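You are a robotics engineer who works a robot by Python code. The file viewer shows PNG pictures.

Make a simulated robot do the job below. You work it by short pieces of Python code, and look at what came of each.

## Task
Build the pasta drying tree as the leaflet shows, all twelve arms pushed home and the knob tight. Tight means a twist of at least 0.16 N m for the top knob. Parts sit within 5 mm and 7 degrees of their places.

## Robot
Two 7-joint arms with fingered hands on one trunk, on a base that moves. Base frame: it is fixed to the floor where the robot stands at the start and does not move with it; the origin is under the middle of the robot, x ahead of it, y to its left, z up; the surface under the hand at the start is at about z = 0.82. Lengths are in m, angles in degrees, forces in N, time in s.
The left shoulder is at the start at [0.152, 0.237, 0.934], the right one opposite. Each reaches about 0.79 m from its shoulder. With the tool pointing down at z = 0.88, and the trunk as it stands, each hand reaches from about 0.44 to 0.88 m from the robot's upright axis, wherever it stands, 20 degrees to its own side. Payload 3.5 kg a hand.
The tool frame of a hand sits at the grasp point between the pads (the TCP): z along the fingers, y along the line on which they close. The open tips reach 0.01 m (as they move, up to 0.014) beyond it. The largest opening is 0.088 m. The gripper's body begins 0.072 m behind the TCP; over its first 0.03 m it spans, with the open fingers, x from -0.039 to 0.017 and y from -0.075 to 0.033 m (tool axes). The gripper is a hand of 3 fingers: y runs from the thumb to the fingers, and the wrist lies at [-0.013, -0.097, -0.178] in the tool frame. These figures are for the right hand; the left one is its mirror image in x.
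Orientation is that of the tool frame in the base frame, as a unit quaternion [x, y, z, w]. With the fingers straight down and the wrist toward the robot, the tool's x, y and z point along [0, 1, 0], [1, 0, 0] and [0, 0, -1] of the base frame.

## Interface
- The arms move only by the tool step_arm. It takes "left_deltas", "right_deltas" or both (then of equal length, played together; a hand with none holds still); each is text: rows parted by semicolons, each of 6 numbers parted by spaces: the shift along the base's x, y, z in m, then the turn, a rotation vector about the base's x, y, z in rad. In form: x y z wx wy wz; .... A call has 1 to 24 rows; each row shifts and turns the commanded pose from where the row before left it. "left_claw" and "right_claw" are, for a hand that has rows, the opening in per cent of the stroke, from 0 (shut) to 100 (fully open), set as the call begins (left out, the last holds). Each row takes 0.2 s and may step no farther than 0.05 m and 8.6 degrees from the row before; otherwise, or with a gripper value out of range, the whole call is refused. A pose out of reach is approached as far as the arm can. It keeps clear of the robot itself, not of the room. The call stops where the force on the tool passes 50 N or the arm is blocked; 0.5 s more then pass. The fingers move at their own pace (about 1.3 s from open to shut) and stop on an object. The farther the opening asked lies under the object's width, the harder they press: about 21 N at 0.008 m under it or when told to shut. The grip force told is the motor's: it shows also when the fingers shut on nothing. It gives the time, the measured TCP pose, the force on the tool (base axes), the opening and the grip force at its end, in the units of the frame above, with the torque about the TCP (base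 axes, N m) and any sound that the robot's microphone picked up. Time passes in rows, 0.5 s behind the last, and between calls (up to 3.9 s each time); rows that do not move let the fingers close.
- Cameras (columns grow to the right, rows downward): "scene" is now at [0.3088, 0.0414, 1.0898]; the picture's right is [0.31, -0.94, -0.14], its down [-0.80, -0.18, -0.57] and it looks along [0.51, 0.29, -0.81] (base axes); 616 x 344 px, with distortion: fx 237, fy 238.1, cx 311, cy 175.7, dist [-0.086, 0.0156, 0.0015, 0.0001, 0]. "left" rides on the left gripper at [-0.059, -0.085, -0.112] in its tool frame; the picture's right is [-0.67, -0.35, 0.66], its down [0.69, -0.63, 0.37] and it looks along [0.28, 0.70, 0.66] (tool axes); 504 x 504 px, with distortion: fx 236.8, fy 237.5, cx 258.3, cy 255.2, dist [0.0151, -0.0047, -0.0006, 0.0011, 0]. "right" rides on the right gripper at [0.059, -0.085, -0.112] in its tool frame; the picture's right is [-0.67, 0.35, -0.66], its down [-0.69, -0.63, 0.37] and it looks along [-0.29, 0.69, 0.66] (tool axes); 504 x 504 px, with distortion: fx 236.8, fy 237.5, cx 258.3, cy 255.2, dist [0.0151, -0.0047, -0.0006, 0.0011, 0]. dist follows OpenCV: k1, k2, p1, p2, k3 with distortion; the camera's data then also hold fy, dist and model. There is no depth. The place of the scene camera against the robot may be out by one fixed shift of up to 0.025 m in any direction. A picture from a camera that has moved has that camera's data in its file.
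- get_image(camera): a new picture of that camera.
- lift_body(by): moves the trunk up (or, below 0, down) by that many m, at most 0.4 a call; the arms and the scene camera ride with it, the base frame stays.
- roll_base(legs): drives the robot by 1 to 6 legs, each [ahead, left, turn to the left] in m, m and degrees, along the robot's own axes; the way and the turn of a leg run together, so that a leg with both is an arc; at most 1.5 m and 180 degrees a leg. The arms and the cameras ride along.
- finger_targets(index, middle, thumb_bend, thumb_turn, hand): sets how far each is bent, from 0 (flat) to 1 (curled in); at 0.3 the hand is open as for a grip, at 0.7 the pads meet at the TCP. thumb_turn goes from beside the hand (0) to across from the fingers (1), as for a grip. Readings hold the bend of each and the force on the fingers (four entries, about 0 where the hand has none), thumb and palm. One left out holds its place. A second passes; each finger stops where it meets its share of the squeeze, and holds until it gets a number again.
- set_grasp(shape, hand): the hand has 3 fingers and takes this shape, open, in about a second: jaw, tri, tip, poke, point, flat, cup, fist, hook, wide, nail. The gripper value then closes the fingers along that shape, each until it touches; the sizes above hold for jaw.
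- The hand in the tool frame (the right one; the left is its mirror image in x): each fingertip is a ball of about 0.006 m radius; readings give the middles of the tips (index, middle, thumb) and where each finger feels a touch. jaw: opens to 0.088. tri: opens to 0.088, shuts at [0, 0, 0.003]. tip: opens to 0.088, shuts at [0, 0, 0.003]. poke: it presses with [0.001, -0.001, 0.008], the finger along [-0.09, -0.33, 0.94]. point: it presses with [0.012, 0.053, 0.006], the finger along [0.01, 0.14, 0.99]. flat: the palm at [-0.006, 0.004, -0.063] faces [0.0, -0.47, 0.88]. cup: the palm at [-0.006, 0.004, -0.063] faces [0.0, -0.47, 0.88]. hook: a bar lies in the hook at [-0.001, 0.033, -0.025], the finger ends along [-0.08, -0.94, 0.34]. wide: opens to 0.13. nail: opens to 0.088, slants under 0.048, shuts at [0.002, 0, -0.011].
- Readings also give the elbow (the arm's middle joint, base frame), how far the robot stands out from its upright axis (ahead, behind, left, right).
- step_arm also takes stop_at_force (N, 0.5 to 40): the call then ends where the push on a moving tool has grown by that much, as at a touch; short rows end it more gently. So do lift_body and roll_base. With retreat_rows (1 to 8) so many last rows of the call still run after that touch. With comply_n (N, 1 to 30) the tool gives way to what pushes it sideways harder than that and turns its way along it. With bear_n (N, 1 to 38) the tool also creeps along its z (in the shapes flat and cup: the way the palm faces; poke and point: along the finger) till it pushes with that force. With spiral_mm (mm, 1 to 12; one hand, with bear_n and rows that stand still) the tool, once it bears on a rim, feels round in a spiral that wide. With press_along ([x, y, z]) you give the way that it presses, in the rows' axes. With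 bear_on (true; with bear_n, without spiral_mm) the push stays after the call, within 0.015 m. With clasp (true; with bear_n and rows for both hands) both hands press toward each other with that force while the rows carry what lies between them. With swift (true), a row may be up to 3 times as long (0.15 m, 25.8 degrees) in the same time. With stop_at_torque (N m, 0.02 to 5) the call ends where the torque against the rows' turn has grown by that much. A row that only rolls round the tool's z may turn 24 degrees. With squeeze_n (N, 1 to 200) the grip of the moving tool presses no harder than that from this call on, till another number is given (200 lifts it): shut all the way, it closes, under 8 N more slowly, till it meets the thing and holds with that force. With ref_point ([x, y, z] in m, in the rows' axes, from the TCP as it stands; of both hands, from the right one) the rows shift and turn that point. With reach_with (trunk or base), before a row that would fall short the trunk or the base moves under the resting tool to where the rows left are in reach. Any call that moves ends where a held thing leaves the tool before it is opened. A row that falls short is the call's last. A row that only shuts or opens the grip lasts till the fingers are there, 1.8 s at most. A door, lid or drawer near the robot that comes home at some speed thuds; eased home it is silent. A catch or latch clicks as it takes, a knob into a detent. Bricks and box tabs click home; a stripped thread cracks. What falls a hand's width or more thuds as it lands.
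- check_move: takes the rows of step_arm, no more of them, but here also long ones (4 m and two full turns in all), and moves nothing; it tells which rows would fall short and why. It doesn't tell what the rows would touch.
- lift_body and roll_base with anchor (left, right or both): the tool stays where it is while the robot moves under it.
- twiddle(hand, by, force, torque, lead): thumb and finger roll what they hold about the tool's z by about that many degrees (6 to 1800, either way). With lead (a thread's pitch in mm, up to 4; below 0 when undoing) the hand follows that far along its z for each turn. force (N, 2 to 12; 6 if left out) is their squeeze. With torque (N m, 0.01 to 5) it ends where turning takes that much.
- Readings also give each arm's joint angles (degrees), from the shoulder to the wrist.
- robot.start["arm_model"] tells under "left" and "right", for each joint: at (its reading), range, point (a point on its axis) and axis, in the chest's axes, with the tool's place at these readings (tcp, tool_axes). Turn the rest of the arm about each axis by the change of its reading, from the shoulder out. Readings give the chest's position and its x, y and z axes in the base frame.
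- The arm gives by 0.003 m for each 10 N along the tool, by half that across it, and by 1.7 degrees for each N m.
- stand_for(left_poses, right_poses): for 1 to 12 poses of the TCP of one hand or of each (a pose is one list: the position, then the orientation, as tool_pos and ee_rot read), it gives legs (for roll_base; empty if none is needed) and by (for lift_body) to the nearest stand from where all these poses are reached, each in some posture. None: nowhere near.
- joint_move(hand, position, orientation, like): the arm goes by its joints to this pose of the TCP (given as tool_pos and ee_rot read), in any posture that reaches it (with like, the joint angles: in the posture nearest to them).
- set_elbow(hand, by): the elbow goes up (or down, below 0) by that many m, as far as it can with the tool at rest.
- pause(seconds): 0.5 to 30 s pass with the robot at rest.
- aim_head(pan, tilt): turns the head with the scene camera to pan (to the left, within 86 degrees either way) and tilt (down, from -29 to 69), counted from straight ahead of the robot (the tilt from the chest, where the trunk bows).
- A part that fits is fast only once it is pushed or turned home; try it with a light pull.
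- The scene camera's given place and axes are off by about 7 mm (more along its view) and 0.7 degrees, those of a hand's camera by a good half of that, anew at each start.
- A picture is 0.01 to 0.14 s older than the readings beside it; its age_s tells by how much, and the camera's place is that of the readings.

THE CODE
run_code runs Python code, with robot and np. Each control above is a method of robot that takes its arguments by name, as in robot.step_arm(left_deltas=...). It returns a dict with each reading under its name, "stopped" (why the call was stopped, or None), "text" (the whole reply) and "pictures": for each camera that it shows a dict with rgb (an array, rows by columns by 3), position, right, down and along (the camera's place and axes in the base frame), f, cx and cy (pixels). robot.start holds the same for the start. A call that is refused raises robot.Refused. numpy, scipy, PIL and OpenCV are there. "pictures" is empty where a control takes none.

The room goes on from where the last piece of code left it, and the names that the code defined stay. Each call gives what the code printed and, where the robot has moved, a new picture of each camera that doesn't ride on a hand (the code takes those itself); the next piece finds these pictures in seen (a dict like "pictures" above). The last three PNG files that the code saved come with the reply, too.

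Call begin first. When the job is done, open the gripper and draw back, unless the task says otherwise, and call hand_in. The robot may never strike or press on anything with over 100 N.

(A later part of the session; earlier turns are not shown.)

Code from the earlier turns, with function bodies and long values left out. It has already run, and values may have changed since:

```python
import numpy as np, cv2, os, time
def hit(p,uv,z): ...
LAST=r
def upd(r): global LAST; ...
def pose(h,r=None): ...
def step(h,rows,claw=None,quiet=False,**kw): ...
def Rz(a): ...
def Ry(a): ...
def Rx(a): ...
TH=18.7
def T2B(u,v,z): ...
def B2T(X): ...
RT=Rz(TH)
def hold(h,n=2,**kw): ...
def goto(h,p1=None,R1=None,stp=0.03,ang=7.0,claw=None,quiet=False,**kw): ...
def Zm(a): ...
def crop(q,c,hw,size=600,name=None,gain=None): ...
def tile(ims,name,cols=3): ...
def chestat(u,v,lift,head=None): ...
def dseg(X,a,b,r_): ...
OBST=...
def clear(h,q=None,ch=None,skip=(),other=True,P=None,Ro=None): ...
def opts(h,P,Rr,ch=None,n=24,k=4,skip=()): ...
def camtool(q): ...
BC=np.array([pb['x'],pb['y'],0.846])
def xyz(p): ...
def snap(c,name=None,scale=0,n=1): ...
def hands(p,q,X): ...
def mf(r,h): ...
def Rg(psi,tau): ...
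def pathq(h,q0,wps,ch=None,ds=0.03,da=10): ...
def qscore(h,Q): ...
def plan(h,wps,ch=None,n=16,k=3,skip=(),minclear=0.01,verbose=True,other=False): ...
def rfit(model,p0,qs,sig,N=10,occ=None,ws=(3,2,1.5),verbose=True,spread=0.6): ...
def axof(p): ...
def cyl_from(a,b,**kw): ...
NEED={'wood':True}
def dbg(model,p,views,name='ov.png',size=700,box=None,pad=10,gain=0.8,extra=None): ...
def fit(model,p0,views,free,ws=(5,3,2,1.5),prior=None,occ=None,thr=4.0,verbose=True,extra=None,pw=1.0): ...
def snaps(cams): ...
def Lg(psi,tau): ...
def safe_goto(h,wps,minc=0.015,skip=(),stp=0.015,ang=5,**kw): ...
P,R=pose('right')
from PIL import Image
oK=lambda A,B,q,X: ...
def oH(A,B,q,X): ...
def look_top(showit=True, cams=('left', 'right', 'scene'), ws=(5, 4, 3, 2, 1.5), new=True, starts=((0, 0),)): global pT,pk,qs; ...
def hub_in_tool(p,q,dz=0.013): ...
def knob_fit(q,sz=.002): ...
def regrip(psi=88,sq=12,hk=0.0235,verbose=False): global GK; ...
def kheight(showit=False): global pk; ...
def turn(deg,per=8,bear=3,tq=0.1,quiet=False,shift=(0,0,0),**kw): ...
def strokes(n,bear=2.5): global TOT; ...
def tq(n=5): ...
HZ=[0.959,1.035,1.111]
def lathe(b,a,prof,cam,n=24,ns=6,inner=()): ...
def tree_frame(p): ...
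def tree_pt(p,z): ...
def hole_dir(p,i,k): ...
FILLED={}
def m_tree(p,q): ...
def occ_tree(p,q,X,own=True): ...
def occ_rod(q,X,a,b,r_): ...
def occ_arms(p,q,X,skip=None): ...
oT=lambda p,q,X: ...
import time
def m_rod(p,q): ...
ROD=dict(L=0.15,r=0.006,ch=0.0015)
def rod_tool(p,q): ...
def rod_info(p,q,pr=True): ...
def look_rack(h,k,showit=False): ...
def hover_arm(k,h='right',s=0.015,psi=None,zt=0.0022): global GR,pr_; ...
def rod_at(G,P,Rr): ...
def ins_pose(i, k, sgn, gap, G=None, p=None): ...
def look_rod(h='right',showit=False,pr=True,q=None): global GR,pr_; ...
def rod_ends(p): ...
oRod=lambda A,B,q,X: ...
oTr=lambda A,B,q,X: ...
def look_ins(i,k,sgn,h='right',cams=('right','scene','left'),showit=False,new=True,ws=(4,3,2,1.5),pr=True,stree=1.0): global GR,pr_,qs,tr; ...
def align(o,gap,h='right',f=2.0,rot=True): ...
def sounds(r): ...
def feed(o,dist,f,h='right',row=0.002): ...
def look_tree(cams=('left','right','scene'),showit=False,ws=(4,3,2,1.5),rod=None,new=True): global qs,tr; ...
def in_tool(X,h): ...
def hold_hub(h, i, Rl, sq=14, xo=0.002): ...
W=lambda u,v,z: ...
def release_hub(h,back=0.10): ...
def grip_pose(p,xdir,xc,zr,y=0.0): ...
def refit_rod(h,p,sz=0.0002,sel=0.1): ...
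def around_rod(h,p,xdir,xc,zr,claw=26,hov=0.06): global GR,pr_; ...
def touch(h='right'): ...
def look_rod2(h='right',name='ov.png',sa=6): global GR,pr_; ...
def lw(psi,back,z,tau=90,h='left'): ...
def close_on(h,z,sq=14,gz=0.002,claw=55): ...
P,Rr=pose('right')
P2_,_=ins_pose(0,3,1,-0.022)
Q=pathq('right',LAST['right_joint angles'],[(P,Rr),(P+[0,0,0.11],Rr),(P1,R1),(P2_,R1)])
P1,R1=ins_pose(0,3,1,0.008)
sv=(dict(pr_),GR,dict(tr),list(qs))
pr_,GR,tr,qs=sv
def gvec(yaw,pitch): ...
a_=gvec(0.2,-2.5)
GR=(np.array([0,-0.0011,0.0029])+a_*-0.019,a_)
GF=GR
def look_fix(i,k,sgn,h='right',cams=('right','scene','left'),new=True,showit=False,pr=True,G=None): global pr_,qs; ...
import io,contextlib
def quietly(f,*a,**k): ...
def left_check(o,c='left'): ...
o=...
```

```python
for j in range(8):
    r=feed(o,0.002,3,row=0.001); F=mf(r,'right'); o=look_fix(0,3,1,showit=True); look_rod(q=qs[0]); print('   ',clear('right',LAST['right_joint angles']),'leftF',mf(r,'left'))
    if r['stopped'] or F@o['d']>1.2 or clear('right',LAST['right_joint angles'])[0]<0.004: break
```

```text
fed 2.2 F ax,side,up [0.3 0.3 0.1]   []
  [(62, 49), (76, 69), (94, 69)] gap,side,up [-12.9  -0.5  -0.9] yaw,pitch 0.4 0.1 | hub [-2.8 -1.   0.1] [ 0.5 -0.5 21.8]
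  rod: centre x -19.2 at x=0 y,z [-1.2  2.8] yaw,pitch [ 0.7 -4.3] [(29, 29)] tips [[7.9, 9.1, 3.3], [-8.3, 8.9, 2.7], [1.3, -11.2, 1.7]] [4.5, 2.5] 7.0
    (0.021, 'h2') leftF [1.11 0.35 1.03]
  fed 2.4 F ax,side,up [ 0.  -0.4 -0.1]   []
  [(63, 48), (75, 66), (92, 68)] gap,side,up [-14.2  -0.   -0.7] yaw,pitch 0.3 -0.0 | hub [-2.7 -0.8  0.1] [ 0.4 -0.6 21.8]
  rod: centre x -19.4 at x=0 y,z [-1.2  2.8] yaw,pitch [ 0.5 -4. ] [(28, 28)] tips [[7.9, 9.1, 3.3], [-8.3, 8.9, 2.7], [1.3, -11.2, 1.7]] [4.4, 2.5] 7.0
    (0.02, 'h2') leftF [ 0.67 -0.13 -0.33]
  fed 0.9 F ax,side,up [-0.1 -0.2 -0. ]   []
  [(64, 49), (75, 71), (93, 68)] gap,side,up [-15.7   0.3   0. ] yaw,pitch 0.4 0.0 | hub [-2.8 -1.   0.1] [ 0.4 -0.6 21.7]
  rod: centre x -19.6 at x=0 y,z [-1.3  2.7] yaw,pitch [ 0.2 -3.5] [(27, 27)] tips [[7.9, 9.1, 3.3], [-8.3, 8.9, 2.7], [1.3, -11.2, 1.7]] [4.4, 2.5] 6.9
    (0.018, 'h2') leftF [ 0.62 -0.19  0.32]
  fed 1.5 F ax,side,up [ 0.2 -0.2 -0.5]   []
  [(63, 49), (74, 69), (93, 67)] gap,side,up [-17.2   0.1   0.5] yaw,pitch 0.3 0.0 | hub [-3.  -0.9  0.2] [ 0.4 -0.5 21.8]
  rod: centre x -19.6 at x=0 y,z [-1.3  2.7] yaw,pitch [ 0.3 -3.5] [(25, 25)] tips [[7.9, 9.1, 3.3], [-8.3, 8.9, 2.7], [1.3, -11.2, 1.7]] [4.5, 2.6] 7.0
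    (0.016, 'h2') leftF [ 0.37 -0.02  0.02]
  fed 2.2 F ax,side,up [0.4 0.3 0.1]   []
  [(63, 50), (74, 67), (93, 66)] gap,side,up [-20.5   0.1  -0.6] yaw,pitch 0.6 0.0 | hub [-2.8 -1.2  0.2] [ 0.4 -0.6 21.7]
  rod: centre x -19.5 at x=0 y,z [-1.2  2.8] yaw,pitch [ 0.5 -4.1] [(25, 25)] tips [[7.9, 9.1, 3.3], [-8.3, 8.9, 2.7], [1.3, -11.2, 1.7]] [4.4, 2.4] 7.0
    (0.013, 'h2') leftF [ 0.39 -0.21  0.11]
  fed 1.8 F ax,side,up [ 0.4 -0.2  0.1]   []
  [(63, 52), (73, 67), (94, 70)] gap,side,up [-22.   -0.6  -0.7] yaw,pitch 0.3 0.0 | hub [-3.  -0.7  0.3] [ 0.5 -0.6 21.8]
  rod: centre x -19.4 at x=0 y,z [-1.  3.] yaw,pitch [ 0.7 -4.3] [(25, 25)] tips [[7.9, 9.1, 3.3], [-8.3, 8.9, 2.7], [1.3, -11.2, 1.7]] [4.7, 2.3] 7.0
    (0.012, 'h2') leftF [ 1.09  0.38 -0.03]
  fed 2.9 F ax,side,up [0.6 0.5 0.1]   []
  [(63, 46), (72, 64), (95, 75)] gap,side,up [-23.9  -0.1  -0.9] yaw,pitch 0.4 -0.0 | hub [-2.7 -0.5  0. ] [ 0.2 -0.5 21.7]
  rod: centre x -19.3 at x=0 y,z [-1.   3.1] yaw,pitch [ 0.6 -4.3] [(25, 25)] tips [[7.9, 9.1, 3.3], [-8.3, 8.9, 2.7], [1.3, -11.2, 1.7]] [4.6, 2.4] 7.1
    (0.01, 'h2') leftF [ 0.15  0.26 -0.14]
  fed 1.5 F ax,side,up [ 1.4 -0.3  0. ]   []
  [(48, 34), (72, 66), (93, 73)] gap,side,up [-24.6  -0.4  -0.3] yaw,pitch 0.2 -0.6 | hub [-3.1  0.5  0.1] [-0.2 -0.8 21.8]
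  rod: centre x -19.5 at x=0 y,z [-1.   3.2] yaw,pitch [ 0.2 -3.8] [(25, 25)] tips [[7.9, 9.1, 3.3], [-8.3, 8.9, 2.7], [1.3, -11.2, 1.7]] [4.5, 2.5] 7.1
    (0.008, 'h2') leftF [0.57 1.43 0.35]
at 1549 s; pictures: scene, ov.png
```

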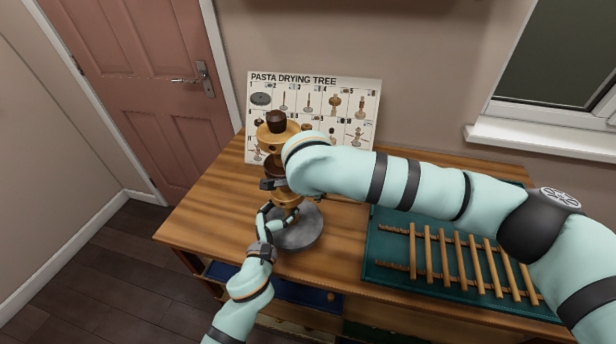

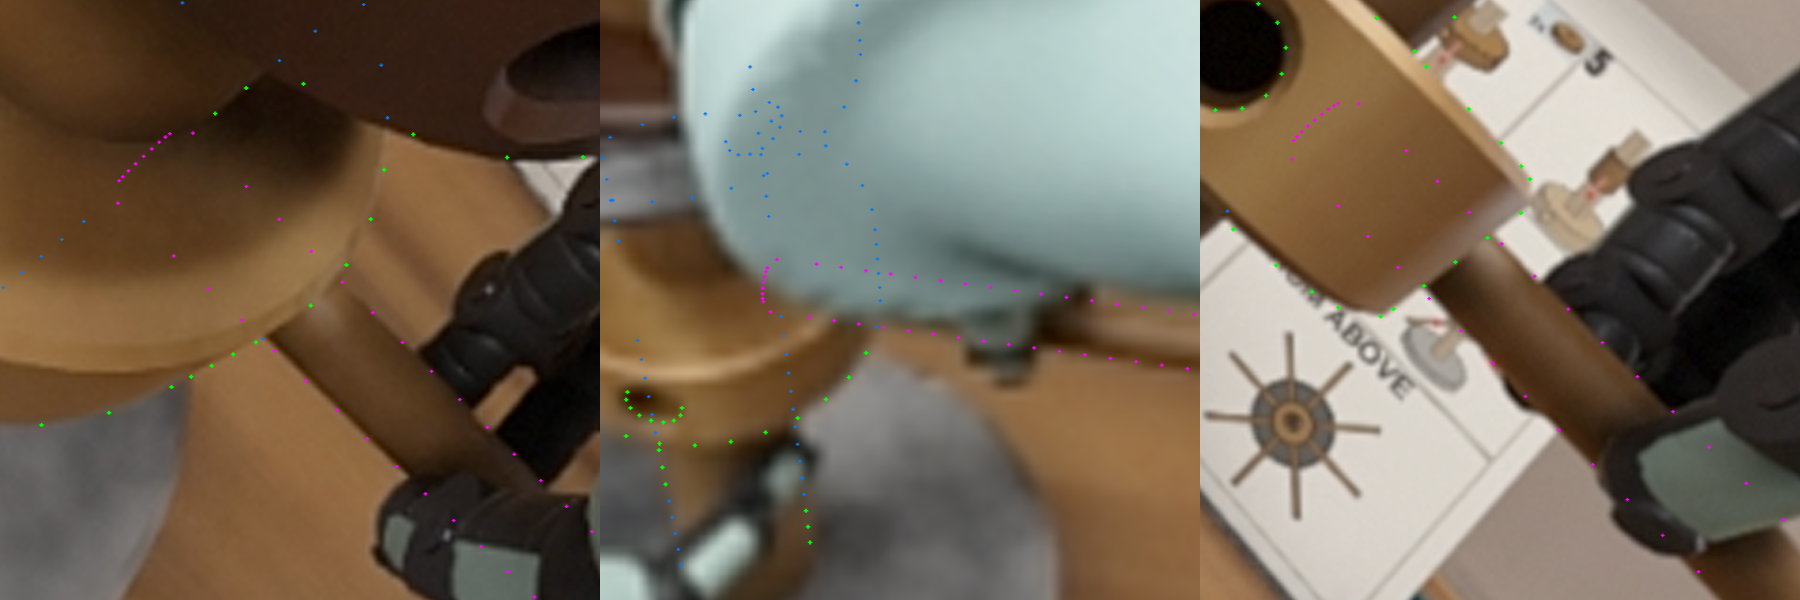

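```python
def state(i,k,sgn,h='right'):
    global GF
    qs_=snaps(('right','scene','left')); globals()['qs']=qs_; look_rod(h,q=[q for q in qs_ if q['cam']==h][0],pr=False)
    o=look_fix(i,k,sgn,h,new=False,G=GR); print('     grip x',round(GR[0][0]*1000,1),'z',round(GR[0][2]*1000,1),'leftF',mf(LAST,'left')); return o
for j in range(3):
    r=feed(o,0.0015,6,row=0.0008); o=state(0,3,1)
for j in range(3):
    r=step('right',[np.r_[o['d']*0.001,0,0,0]]*2+[np.zeros(6)]*3,quiet=True,stop_at_force=6); print('pull F',round(mf(r,'right')@o['d'],1),sounds(r)); o=state(0,3,1)
```

```text
fed 1.9 F ax,side,up [2.7 0.  0.8]   []
  [(61, 52), (71, 64), (93, 64)] gap,side,up [-23.8   0.4   0.3] yaw,pitch 0.3 -1.9 | hub [-3.5  1.2  0.2] [-0.1 -1.  21.8]
     grip x -19.7 z 4.4 leftF [-0.08  1.96  0.35]
  fed 1.8 F ax,side,up [4.5 0.4 1.7]   []
  [(63, 52), (70, 63), (91, 61)] gap,side,up [-23.9   0.7  -0.2] yaw,pitch 0.3 -1.7 | hub [-3.2  2.6  0.3] [-0.6 -1.4 21.8]
     grip x -20.0 z 4.2 leftF [-1.55  4.27  0.45]
  fed -0.0 F ax,side,up [4.9 0.2 1.2]   []
  [(62, 47), (71, 62), (94, 58)] gap,side,up [-24.2   1.   -0.7] yaw,pitch 0.1 -1.4 | hub [-3.7  3.   0.4] [-0.7 -1.4 21.8]
     grip x -20.2 z 4.3 leftF [-0.96  3.75  0.38]
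pull F 3.3 []
  [(61, 53), (72, 66), (93, 59)] gap,side,up [-23.9   1.2  -1. ] yaw,pitch 0.1 -1.3 | hub [-3.2  2.2  0.2] [-0.5 -1.2 21.9]
     grip x -20.3 z 4.6 leftF [-0.64  3.51  0.73]
pull F 1.5 []
  [(49, 34), (73, 69), (94, 72)] gap,side,up [-23.4   1.2  -1.3] yaw,pitch -0.1 -1.0 | hub [-3.3  0.9  0. ] [-0.6 -0.6 21.7]
     grip x -20.3 z 5.0 leftF [-0.23  1.67  0.36]
pull F -0.0 []
  [(61, 42), (71, 64), (94, 73)] gap,side,up [-22.8   1.7  -1.3] yaw,pitch -0.5 -0.0 | hub [-2.3 -0.3  0.2] [ 0.1 -0.4 21.8]
     grip x -20.3 z 5.2 leftF [0.61 0.25 0.91]
at 1555 s; pictures: scene
```

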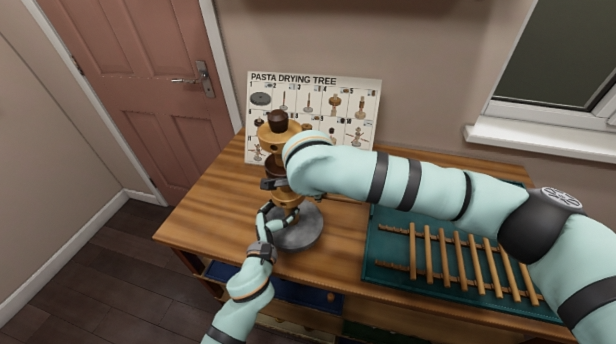

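```python
for j in range(3):
    r=step('right',[np.r_[o['d']*0.001,0,0,0]]*2+[np.zeros(6)]*3,quiet=True,stop_at_force=6); F=mf(r,'right')@o['d']; print('pull F',round(F,1),sounds(r)); o=state(0,3,1)
    if F<-2: break
touch()
```

```text
pull F 0.3 []
  [(62, 41), (73, 63), (94, 63)] gap,side,up [-20.8   1.3  -0.4] yaw,pitch -0.8 -0.3 | hub [-2.9  0.1  0.4] [ 0.4 -0.4 22. ]
     grip x -20.3 z 4.8 leftF [0.74 0.22 0.79]
pull F 0.2 []
  [(65, 47), (74, 63), (94, 63)] gap,side,up [-20.1   1.   -0.3] yaw,pitch -0.9 -0.9 | hub [-2.8 -0.2  0.2] [ 0.4 -0.4 22. ]
     grip x -20.2 z 4.8 leftF [0.85 0.27 0.81]
pull F -0.2 []
  [(66, 49), (74, 62), (95, 64)] gap,side,up [-17.7   0.8  -0. ] yaw,pitch -0.7 -0.5 | hub [-2.7 -0.3  0.2] [ 0.3 -0.5 21.9]
     grip x -20.3 z 4.6 leftF [0.91 0.59 0.55]
     touch [[8.6, 4.5, 2.8], [-8.5, 5.7, 3.5], [0.6, -6.8, 1.9]] open 0.0063 bend [0.67, 0.67, 0.65, 1.0]
at 1559 s; pictures: scene
```

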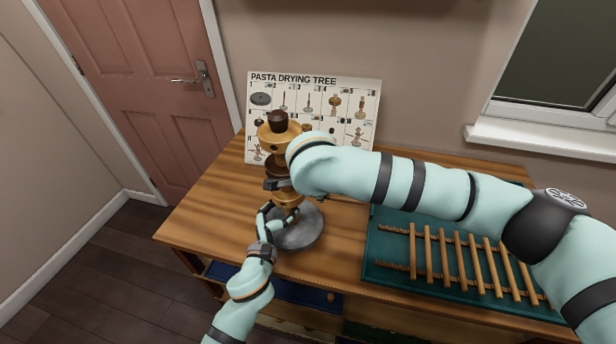

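```python
r=feed(o,0.005,3,row=0.001)
step('left',[np.zeros(6)]*3,claw=0,squeeze_n=21,quiet=True); upd(robot.finger_targets(thumb_turn=1.0,hand='left')); print(LAST['left_finger forces'])
step('right',[np.zeros(6)]*5,claw=0,squeeze_n=21,quiet=True); upd(robot.finger_targets(thumb_turn=1.0,hand='right')); print(LAST['right_finger forces']); touch(); o=state(0,3,1)
for j in range(8):
    r=feed(o,0.002,8,row=0.001); F=mf(r,'right')@o['d']; o=state(0,3,1); cl=clear('right',LAST['right_joint angles']); print('    ',cl,LAST['right_opening'])
    if F>13 or cl[0]<0.0 or sounds(r) or LAST['right_opening']<0.001: break
```

```text
fed 5.4 F ax,side,up [ 0.1 -0.1 -0.6]   []
[11.1, 7.9, 0.0, 0.0, 18.6, 0.0]
[9.0, 10.8, 0.1, 0.0, 19.8, 0.1]
     touch [[7.2, 5.8, 2.3], [-4.5, 5.0, 2.2], [0.8, -6.0, 2.1]] open 0.0047 bend [0.68, 0.68, 0.65, 1.0]
  [(66, 51), (73, 66), (94, 67)] gap,side,up [-21.1   0.9  -0. ] yaw,pitch -0.9 -1.4 | hub [-2.4  0.7  0.2] [-0.1 -0.6 21.6]
     grip x -20.3 z 4.2 leftF [ 0.73  0.46 -0.01]
  fed 0.8 F ax,side,up [0.4 0.1 0.2]   []
  [(66, 48), (75, 68), (94, 68)] gap,side,up [-22.    0.9   0. ] yaw,pitch -0.4 -2.1 | hub [-2.6  1.3  0.3] [-0.3 -0.6 21.5]
     grip x -20.2 z 4.2 leftF [-0.05  1.29  0.07]
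     (0.008, 'h2') 0.0047
  fed 1.9 F ax,side,up [ 1.2  0.1 -0.1]   []
  [(67, 44), (73, 69), (93, 60)] gap,side,up [-23.4   0.8  -0. ] yaw,pitch -0.3 -2.0 | hub [-2.8  1.8  0.3] [-0.6 -0.8 21.6]
     grip x -20.3 z 4.1 leftF [-0.11  1.83  0.46]
     (0.006, 'h2') 0.0047
  fed 2.4 F ax,side,up [3.  0.7 1.4]   []
  [(64, 44), (71, 66), (93, 69)] gap,side,up [-23.7   0.8   0.1] yaw,pitch -0.3 -2.2 | hub [-2.3  2.9  0.2] [-1.1 -1.  21.7]
     grip x -20.5 z 3.6 leftF [-0.46  2.96  0.53]
     (0.005, 'h2') 0.0047
  fed 1.9 F ax,side,up [5.4 0.1 1.8]   []
  [(65, 52), (74, 67), (97, 69)] gap,side,up [-23.9   0.6   0.1] yaw,pitch -0.2 -2.4 | hub [-2.6  4.4  0.5] [-1.7 -1.2 21.9]
     grip x -20.7 z 3.3 leftF [-1.17  3.92  0.89]
     (0.002, 'h2') 0.0048
  fed 0.4 F ax,side,up [5.6 0.7 1.7]   []
  [(65, 49), (72, 64), (97, 67)] gap,side,up [-23.9   0.6   0.2] yaw,pitch -0.4 -2.3 | hub [-3.2  5.   0.5] [-1.8 -1.5 21.9]
     grip x -20.9 z 3.0 leftF [-2.28  4.48  1.11]
     (0.001, 'h2') 0.0048
  fed 1.4 F ax,side,up [5.6 0.3 1.7]   []
  [(65, 54), (70, 30), (69, 24)] gap,side,up [-24.6   1.3  -0.9] yaw,pitch 0.2 -1.4 | hub [-2.7  5.8  0.7] [-2.  -1.5 21.7]
     grip x -21.5 z 1.9 leftF [-2.13  5.14  0.84]
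     (-0.0, 'h2') 0.0047
  fed 1.6 F ax,side,up [ 0.9  0.3 -4.8] stopped  []
  [(55, 23), (74, 40), (87, 46)] gap,side,up [-24.9  -5.3 -10.9] yaw,pitch 2.9 2.6 | hub [-0.8  6.7  1.3] [-2.7 -1.9 21.8]
     grip x -21.9 z 1.3 leftF [-1.1  1.8 -0.1]
     (-0.004, 'h2') 0.0
at 1572 s; pictures: scene
```

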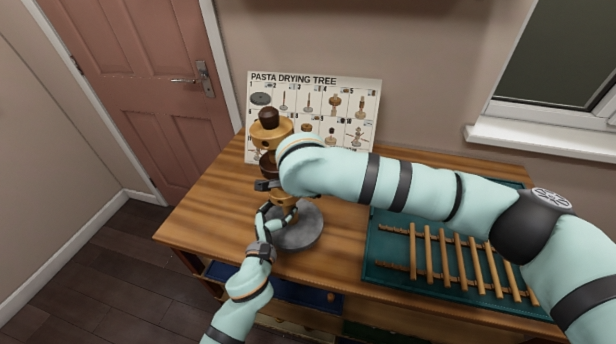

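```python
touch(); touch('left'); print(LAST['right_finger forces'],LAST['left_finger forces'],LAST['right_wrist_force'],LAST['left_wrist_force'])
tile([cv2.resize(qs[0]['rgb'],(660,660),interpolation=cv2.INTER_CUBIC),crop(qs[1],tree_pt(tr,0.98),90,660),cv2.resize(qs[2]['rgb'],(660,660),interpolation=cv2.INTER_CUBIC)],'a.png')
```

```text
touch [[6.0, 10.8, -10.0], [-4.9, 5.4, -5.9], None] open 0.0 bend [0.71, 0.73, 0.68, 1.0]
     touch [[-4.9, 16.3, 2.5], [8.1, 16.5, 3.1], [-1.5, -17.2, 1.3]] open 0.025 bend [0.58, 0.58, 0.57, 1.0]
[3.1, 3.4, 0.0, 0.0, 0.0, 0.0] [11.9, 8.3, 0.0, 0.0, 18.4, 0.0] [0.7, -0.9, -4.8] [-1.1, 1.8, -0.1]
at 1572 s; pictures: a.png
```

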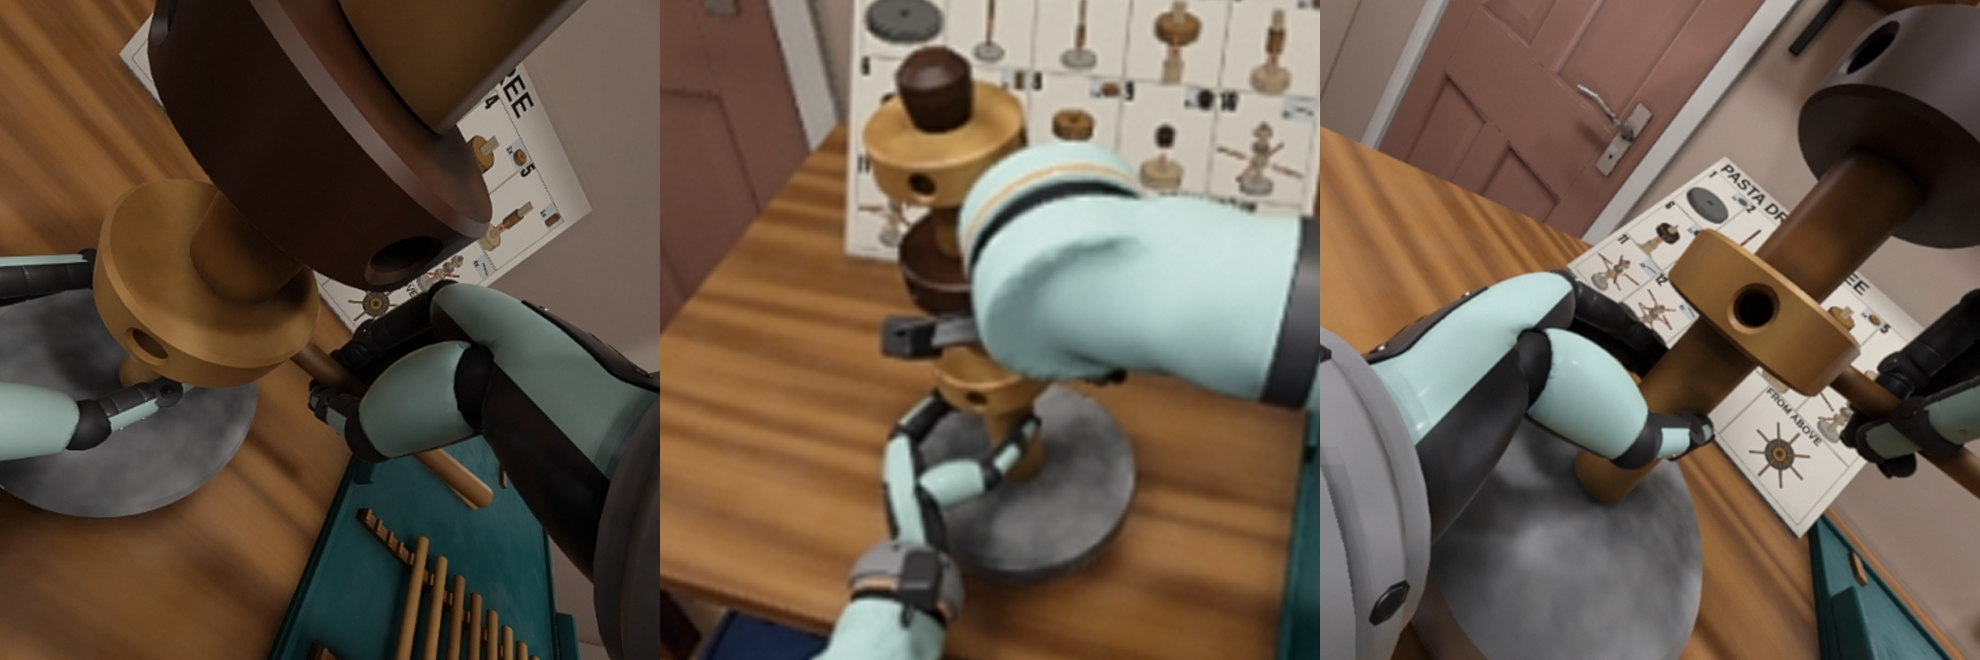

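```python
r=step('right',[[0,0,-0.001,0,0,0]]*2+[np.zeros(6)]*2,quiet=True); print(mf(r,'right'))
for c_ in (8,14,22,32):
    r=step('right',[np.zeros(6)]*2,claw=c_,quiet=True); print(c_,r['right_opening'],r['right_finger forces'],mf(r,'right'),sounds(r))
r=step('right',[np.r_[o['d']*0.005,0,0,0]]*6+[np.zeros(6)]*2,quiet=True,stop_at_force=3); print(r['stopped'])
r=step('right',[[0,0,0.005,0,0,0]]*5+[np.zeros(6)]*2,quiet=True,stop_at_force=3)
FILLED[(0,3)]=0.166; tr.update(x=0.358,y=0.438,rx=-0.5,ry=-0.5); look_tree(ws=(7,5,4,3,2,1.5))
def look_arm(i,k,showit=False,views=None,pr=True):
    NEED['wood']=False; d=hole_dir(tr,i,k); c=tree_pt(tr,HZ[i]); rt=FILLED[(i,k)]; p=cyl_from(c+d*rt,c+d*(rt-0.15),**ROD); views=views or qs
    def mm(p,q):
        X,T,v=m_rod(p,q); return X-q['toff'],T,v
    def m2(p,q):
        e=axof(p); m=c+d*0.03+e*(p['rt']-0.03-0.075); return mm(dict(p,x=m[0],y=m[1],z=m[2]),q)
    oc=lambda p,q,X: hands(p,q,X)|occ_tree(tr,q,X,False)|occ_arms(tr,q,X,(i,k))|(np.linalg.norm((X-c)[:,:2],axis=1)<0.043)
    p['rt']=rt; p=rfit(m2,p,views,dict(rt=.002,az=1,el=1.5),occ=oc,N=5,ws=(5,4,3,2),verbose=False); e=axof(p)
    ne=[int((dd[0]<80).sum()) if dd is not None else 0 for dd in p['_data']]
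    if pr: print('  arm',(i,k),'depth',round((0.19-p['rt'])*1000,1),'droop',round(np.degrees(-e@tree_frame(tr)[:,2]),1),'yaw',round(np.degrees(e@np.cross([0,0,1],d)),1),p['_q'],'end pts',ne)
    if showit: dbg(m2,p,views,size=600)
    return p
pa=look_arm(0,3,True)
```

```text
[-0.27 -0.71 -3.17]
8 0.0078 [0.0, 0.1, 0.1, 0.1, 0.0, 0.0] [-0.09 -0.06 -1.6 ] []
14 0.012 [0.1, 0.1, 0.1, 0.0, 0.1, 0.0] [-0.21  0.07  0.  ] []
22 0.0193 [0.1, 0.1, 0.1, 0.0, 0.0, 0.1] [-0.04 -0.52 -0.12] []
32 0.0272 [0.0, 0.0, 0.0, 0.0, 0.0, 0.0] [-0.04  0.23  0.13] []
None
  tree [(98, 77), (61, 53), (93, 79)] foot [-1.1  0.2  0.7] top [-1.3 10.6  0.5] yaws [21.6 66.8 21.2]
  arm (0, 3) depth 26.5 droop 1.7 yaw 0.8 [(22, 22), (21, 18), (37, 25)] end pts [0, 0, 10]
at 1579 s; pictures: scene, ov.png
```

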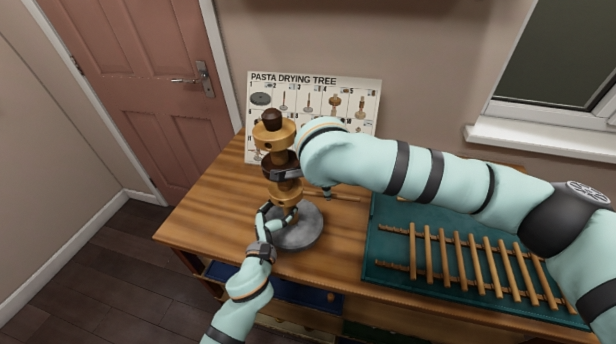

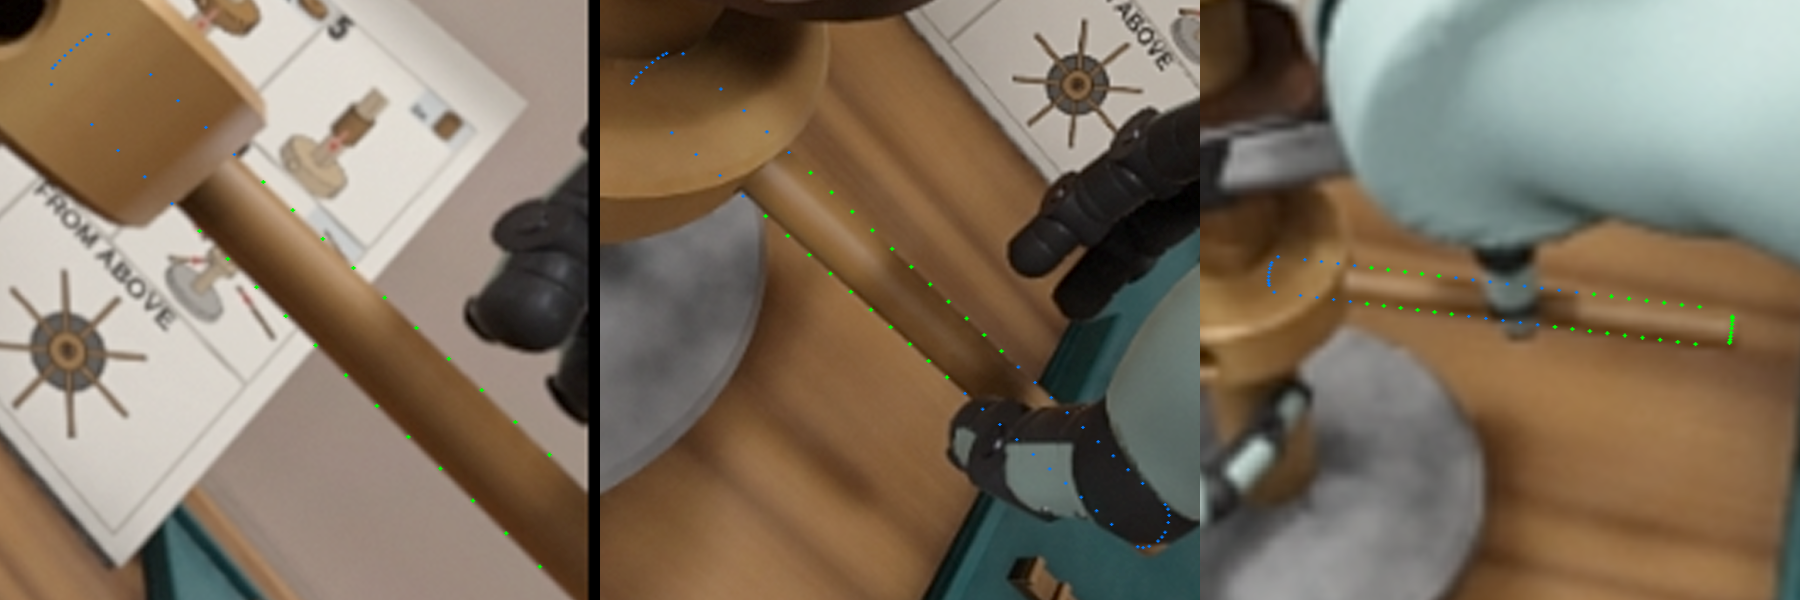

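```python
P,Rr=pose('right'); goto('right',P+W(0,-0.05,0.07),Rr,stp=0.015,quiet=True,stop_at_force=3)
step('left',[np.zeros(6)]*4,claw=0,squeeze_n=6,quiet=True)
for c_ in (36,45,60): r=step('left',[np.zeros(6)]*3,claw=c_,quiet=True); print(r['left_shape'],r['left_opening'],r['left_finger forces'],sounds(r))
tr.update(x=0.359,y=0.4375,rx=0,ry=0); look_tree(ws=(8,6,4,3,2,1.5)); pa=look_arm(0,3,True)
q=snap('scene'); 
upd(robot.aim_head(pan=60,tilt=30)); qw=snap('scene'); Image.fromarray(qw['rgb']).resize((1848,1032),Image.LANCZOS).save('a.png'); upd(robot.aim_head(pan=15,tilt=38)); print(LAST['stands out'])
```

```text
wide 0.0471 [0.1, 0.0, 0.0, 0.0, 0.0, 0.0] []
wide 0.0598 [0.1, 0.1, 0.0, 0.0, 0.0, 0.0] []
wide 0.0799 [0.0, 0.0, 0.0, 0.0, 0.0, 0.0] []
  tree [(95, 72), (49, 43), (127, 107)] foot [-0.9  0.2 -0.1] top [-1.4 -1.2 -0.1] yaws [22.6 66.7 21.8]
  arm (0, 3) depth 24.8 droop 1.8 yaw 0.3 [(23, 23), (52, 34), (49, 25)] end pts [0, 10, 10]
[0.536, 0.264, 0.297, 0.323]
at 1591 s; pictures: scene, ov.png, a.png
```

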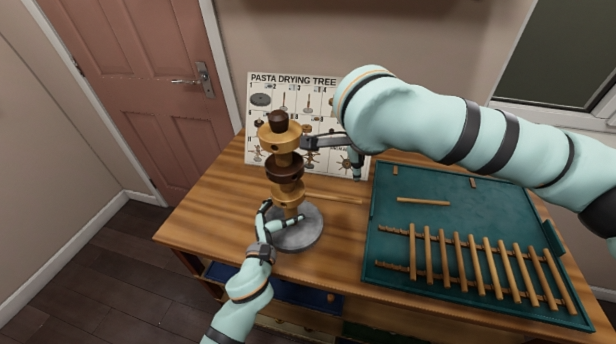

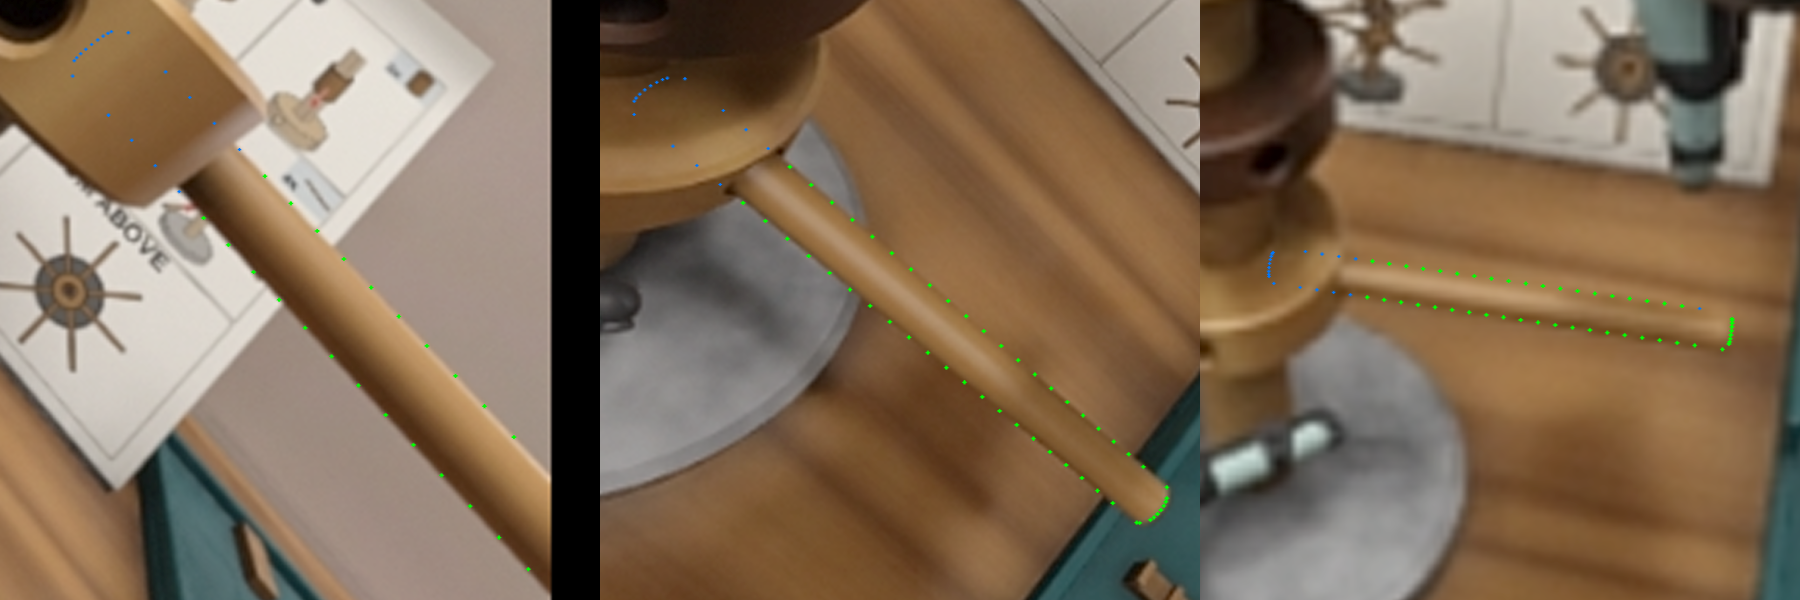

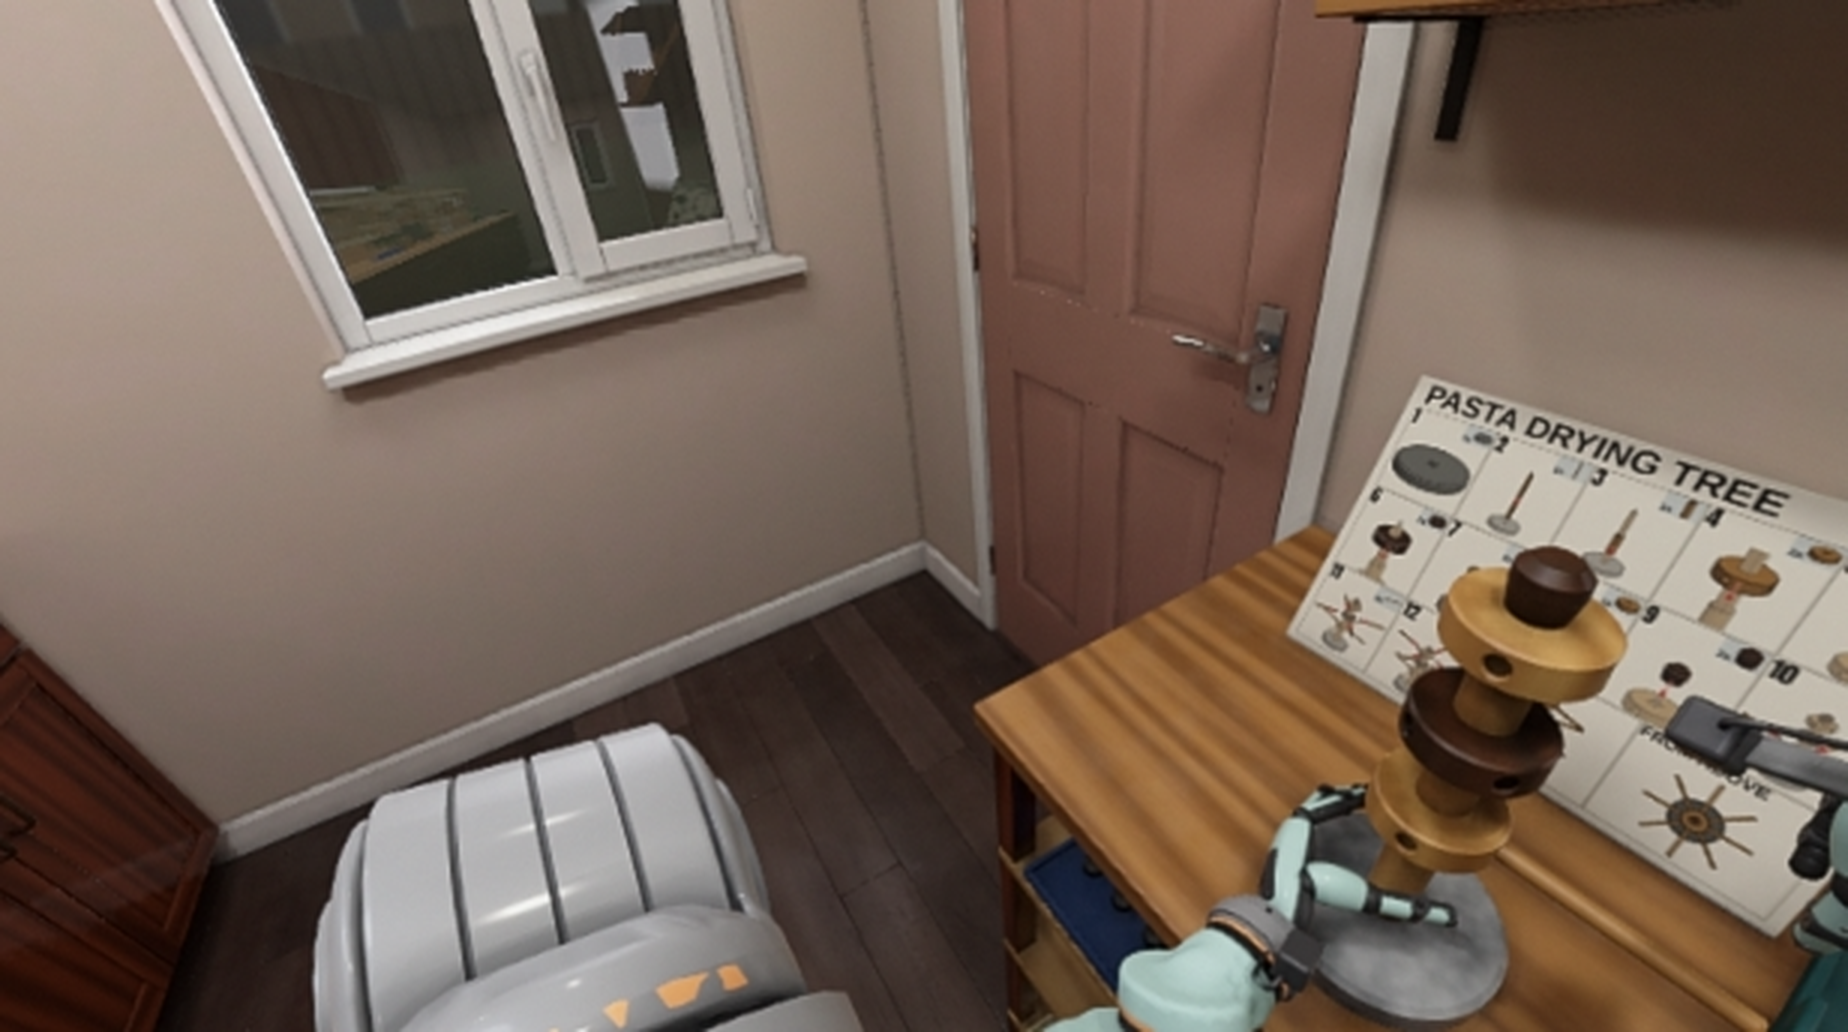

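```python
for uv in ((927,570),(220,862),(600,712),(170,960)): print(B2T(hit(qw,np.array(uv)/3,0.0)).round(2))
def add_arm_obst(i,k):
    c=tree_pt(tr,HZ[i]); d=hole_dir(tr,i,k); a,b=c+d*0.04,c+d*0.166; OBST['arm%d%d'%(i,k)]=lambda X:dseg(X,a,b,0.006)
add_arm_obst(0,3); OBST.pop('post',None); TC=tree_pt(tr,1.0)[:2]
GN=(np.array([-0.008,-0.001,0.003]),np.array([1.,0,0]))
qpick=np.array([51,32,-45,84,103,-81,-23.])
def azk(i,k): return (np.degrees(np.arctan2(*B2T(hole_dir(tr,i,k))[1::-1])))%360
t0=time.time()
for i in range(3):
  for k in range(4):
    if i==0 and k==3: continue
    res=[]
    for sgn in (1,-1):
        Pa,Ra=ins_pose(i,k,sgn,0.035,GN); Pb,_=ins_pose(i,k,sgn,-0.025,GN)
        for v in (0.13,0.3,0.47):
          for lift in ((0.215,) if i==0 else (0.215,0.32)):
            pl=plan('right',[(Pa+[0,0,0.05],Ra),(Pa,Ra),(Pb,Ra)],ch=chestat(0,v,lift) if lift<0.25 else (T2B(-0.002,v,1.19+lift-0.215),(Rz(TH)*Ry(5)).as_matrix()),k=6,n=8,verbose=False,minclear=0.005)
            pl=[x for x in pl if x[1][0][5]<0]
            if pl: res.append((round(pl[0][0]),sgn,v,lift,pl[0][1][-1].round().astype(int).tolist(),pl[0][2]))
    res.sort(key=lambda a:-a[0]); print(i,k,round(azk(i,k)),round(time.time()-t0)); 
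    for x in res[:3]: print('     ',x)
```

```text
[0.91 1.88 0.  ]
[-1.06  1.91  0.  ]
[-0.13  1.87  0.  ]
[-1.1   1.67  0.  ]
0 0 4 1
      (3, 1, 0.47, 0.215, [110, 41, -140, 64, -151, -65, -89], (0.019, 'h2'))
      (-2, -1, 0.47, 0.215, [117, -22, 142, 62, -125, -76, 110], (0.016, 'h2'))
0 1 94 3
      (40, -1, 0.47, 0.215, [61, 40, -55, 116, 73, -113, 109], (0.018, 'h2'))
      (27, -1, 0.3, 0.215, [81, 15, -69, 91, 74, -110, 120], (0.013, 'h3'))
0 2 184 5
      (33, -1, 0.13, 0.215, [70, 10, -55, 88, 94, -83, 10], (0.019, 'h2'))
      (26, -1, 0.3, 0.215, [56, 37, -47, 112, 105, -88, 5], (0.019, 'h2'))
      (19, -1, 0.47, 0.215, [40, 61, -32, 117, 124, -89, -17], (0.019, 'h2'))
1 0 48 8
      (20, -1, 0.47, 0.32, [68, 28, -58, 88, 82, -136, 152], (0.009, 'knobtop'))
      (17, -1, 0.47, 0.215, [98, 39, -82, 92, 106, -121, 155], (0.02, 'h3'))
1 1 138 11
      (43, -1, 0.3, 0.215, [72, 26, -51, 114, 85, -103, 74], (0.02, 'h3'))
      (42, -1, 0.3, 0.32, [63, 26, -61, 110, 67, -88, 67], (0.02, 'h3'))
      (14, -1, 0.13, 0.215, [86, -1, -56, 79, 75, -95, 70], (0.02, 'h3'))
1 2 228 13
      (28, -1, 0.13, 0.32, [73, 10, -55, 65, 130, -106, -42], (0.018, 'h3'))
      (16, -1, 0.13, 0.215, [82, 12, -47, 69, 140, -117, -28], (0.018, 'h3'))
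      (16, -1, 0.3, 0.32, [61, 36, -50, 88, 140, -113, -42], (0.018, 'h3'))
1 3 318 16
      (50, 1, 0.3, 0.215, [68, 39, -41, 94, 93, -90, 37], (0.019, 'h3'))
      (50, 1, 0.3, 0.32, [60, 37, -49, 91, 81, -74, 29], (0.019, 'h3'))
      (47, 1, 0.47, 0.215, [56, 59, -30, 95, 107, -87, 16], (0.019, 'h3'))
2 0 3 19
      (6, 1, 0.47, 0.32, [80, 51, -67, 65, 147, -87, -42], (0.028, 'shelf'))
      (-1, -1, 0.47, 0.32, [111, 28, -117, 63, 137, -110, 171], (0.045, 'shelf'))
2 1 93 22
      (41, -1, 0.47, 0.32, [71, 44, -58, 117, 83, -113, 113], (0.052, 'h3'))
      (36, -1, 0.47, 0.215, [83, 46, -51, 115, 103, -124, 117], (0.052, 'h3'))
      (30, -1, 0.3, 0.215, [97, 18, -59, 90, 97, -125, 124], (0.052, 'h3'))
2 2 183 25
      (41, -1, 0.13, 0.215, [94, 18, -56, 87, 115, -83, 18], (0.053, 'h3'))
      (32, -1, 0.13, 0.32, [73, 9, -50, 89, 98, -90, 15], (0.053, 'h3'))
      (30, -1, 0.3, 0.215, [72, 35, -34, 111, 126, -107, 24], (0.053, 'h3'))
2 3 273 27
      (40, 1, 0.13, 0.32, [83, 17, -64, 91, 80, -115, 119], (0.04, 'h3'))
      (40, 1, 0.3, 0.215, [83, 48, -51, 114, 101, -121, 114], (0.04, 'h3'))
      (39, 1, 0.13, 0.215, [97, 20, -60, 90, 97, -122, 121], (0.04, 'h3'))
at 1591 s; pictures: none, as the robot has not moved
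```

```python
def ins_pose(i,k,sgn,gap,G=None,p=None,roll=0):
    p=p or tr; G=G or GR; d=hole_dir(p,i,k); ax=tree_frame(p)[:,2]; tip=tree_pt(p,HZ[i])+d*(0.04+gap)
    a=G[1]*sgn; Rr=R.align_vectors([-d,-ax],[a,[0,0,1]],weights=[np.inf,1])[0]*R.from_rotvec(G[1]*np.radians(roll))
    return tip-Rr.apply(G[0]+a*ROD['L']/2),Rr
def chs(v,lift,u=0):
    return chestat(u,v,lift) if lift<0.22 else (T2B(u-0.002,v,1.19+lift-0.215),(Rz(TH)*Ry(5)).as_matrix())
def scan(i,k,vs,lifts,rolls,top=4,sgns=(1,-1)):
    res=[]
    for sgn in sgns:
      for roll in rolls:
        Pa,Ra=ins_pose(i,k,sgn,0.035,GN,roll=roll); Pb,_=ins_pose(i,k,sgn,-0.025,GN,roll=roll)
        if clear('right',None,P=Pb,Ro=Ra.as_matrix(),other=False)[0]<0.005: continue
        for v in vs:
          for lift in lifts:
            pl=plan('right',[(Pa+[0,0,0.05],Ra),(Pa,Ra),(Pb,Ra)],ch=chs(v,lift),k=6,n=8,verbose=False,minclear=0.005)
            pl=[x for x in pl if x[1][0][5]<0]
            if pl: res.append((round(pl[0][0]),'sgn',sgn,'roll',roll,'v',v,'lift',lift,pl[0][1][-1].round().astype(int).tolist(),pl[0][2]))
    res.sort(key=lambda a:-a[0]); print(i,k,round(azk(i,k)))
    for x in res[:top]: print('     ',*x)
print(Rg(90,0).apply([0,0,1]),B2T((Rg(90,0)*Rx(-30)).apply([0,0,1])))
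scan(0,0,(0.2,0.35,0.5),(0.12,0.215),(-45,-25,0,20),6,(1,))
scan(2,0,(0.2,0.35,0.5),(0.215,0.3),(-60,-45,-25,0),6,(1,))
scan(1,0,(0.3,0.45,0.6),(0.215,0.3),(-45,-25,0,20),6)
scan(1,2,(0.0,0.13,0.3),(0.215,0.3),(-45,-25,0,20),6)
```

```text
[ 0.  0. -1.] [ 0.     0.5   -0.866]
0 0 4
      31 sgn 1 roll 0 v 0.35 lift 0.12 [81, 35, -33, 79, 126, -109, -5] (0.019, 'h2')
      24 sgn 1 roll -25 v 0.35 lift 0.12 [70, 38, -27, 80, 134, -90, -25] (0.02, 'h2')
      20 sgn 1 roll 0 v 0.5 lift 0.12 [73, 52, -28, 80, 141, -117, -14] (0.019, 'h2')
      19 sgn 1 roll -25 v 0.2 lift 0.12 [80, 20, -33, 70, 119, -80, -23] (0.02, 'h2')
      7 sgn 1 roll -25 v 0.5 lift 0.12 [64, 53, -21, 75, 153, -105, -31] (0.02, 'h2')
      -1 sgn 1 roll 0 v 0.5 lift 0.215 [79, 52, -75, 63, 152, -82, -53] (0.019, 'h2')
2 0 3
      0 sgn 1 roll -45 v 0.35 lift 0.215 [86, 49, -80, 64, -160, -71, -75] (0.042, 'h3')
      -1 sgn 1 roll 0 v 0.5 lift 0.3 [98, -6, 100, 65, 19, -162, -51] (0.028, 'shelf')
      -9 sgn 1 roll -25 v 0.35 lift 0.3 [66, 32, -33, 62, 137, -89, -39] (0.042, 'h3')
1 0 48
      45 sgn -1 roll 20 v 0.6 lift 0.3 [67, 52, -55, 87, 99, -114, 125] (0.013, 'h3')
      40 sgn -1 roll -45 v 0.6 lift 0.3 [34, 24, -40, 103, -3, -122, 117] (0.039, 'h3')
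      36 sgn -1 roll 20 v 0.45 lift 0.3 [102, 35, -103, 78, 115, -83, 130] (0.013, 'h3')
      36 sgn -1 roll 20 v 0.6 lift 0.215 [77, 56, -55, 88, 113, -123, 130] (0.006, 'knobtop')
      35 sgn -1 roll -45 v 0.6 lift 0.215 [39, 21, -32, 111, 0, -128, 105] (0.039, 'h3')
      32 sgn -1 roll 0 v 0.6 lift 0.3 [69, 53, -64, 100, 83, -118, 140] (0.02, 'h3')
1 2 228
      30 sgn -1 roll 20 v 0.13 lift 0.3 [77, 7, -56, 73, 118, -114, -25] (0.013, 'h3')
      27 sgn -1 roll 20 v 0.3 lift 0.3 [65, 35, -52, 100, 127, -119, -25] (0.013, 'h3')
      26 sgn -1 roll -45 v 0.3 lift 0.215 [98, 40, -117, 66, -124, -120, -83] (0.039, 'h3')
      26 sgn -1 roll 0 v 0.13 lift 0.3 [75, 10, -53, 66, 132, -108, -39] (0.018, 'h3')
      22 sgn -1 roll 20 v 0.13 lift 0.215 [86, 9, -50, 74, 130, -125, -15] (0.013, 'h3')
      16 sgn -1 roll 0 v 0.13 lift 0.215 [82, 12, -47, 69, 140, -117, -28] (0.018, 'h3')
at 1591 s; pictures: none, as the robot has not moved
```

```python
step('left',[np.zeros(6)]*3,claw=80,quiet=True)
wps=[lw(50,0.05,0.906),lw(35,0.09,0.912),lw(30,0.14,0.93),(T2B(0.36,0.56,0.98),Lg(35,75))]
ok=safe_goto('left',wps,minc=0.012,skip=('stack',),stp=0.015,stop_at_force=4); print(ok,LAST['left_joint angles'])
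for P_,R_ in ((T2B(0.20,0.62,0.95),Lg(70,70)),(T2B(0.20,0.66,0.92),Lg(80,50)),(T2B(0.18,0.62,0.85),Lg(80,30))):
    opts('left',P_,R_,k=3)
```

```text
path 8 (0.024, 'h1') [-39, 60, 22, 115, -32, 19, 164]
True [-41.5, 62.3, 21.8, 115.8, -17.0, 17.4, 151.2]
   0 12 [37, 115, -130, 132, -43, -104, -86] elb [0.04 0.65 1.28] (0.178, 'table') path (-0.028, 'table')
   1 12 [-29, 114, -64, 132, -33, -110, -82] elb [0.06 0.65 1.27] (0.178, 'table') path (-0.003, 'table')
   2 11 [-22, -11, 71, 133, 99, -71, 47] elb [-0.09  0.33  0.91] (0.178, 'table') path (0.149, 'table')
   0 9 [-51, 19, 40, 135, 44, -42, 93] elb [-0.21  0.45  1.02] (0.168, 'table') path (0.146, 'table')
   1 9 [-46, 14, 44, 135, -154, 47, -121] elb [-0.2   0.43  1.  ] (0.168, 'table') path (0.097, 'table')
   2 8 [-35, 3, 54, 136, -151, 61, -141] elb [-0.15  0.39  0.95] (0.168, 'table') path (0.115, 'table')
   0 11 [159, 111, 120, 133, -6, -81, -136] elb [0.05 0.65 1.26] (0.159, 'table') path (0.149, 'table')
   1 6 [-60, 45, 17, 137, 13, -59, 138] elb [-0.2   0.55  1.11] (0.159, 'table') path (0.079, 'table')
   2 5 [60, 111, -142, 139, 127, 81, -3] elb [0.05 0.66 1.26] (0.159, 'table') path (0.045, 'table')
at 1607 s; pictures: scene
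```

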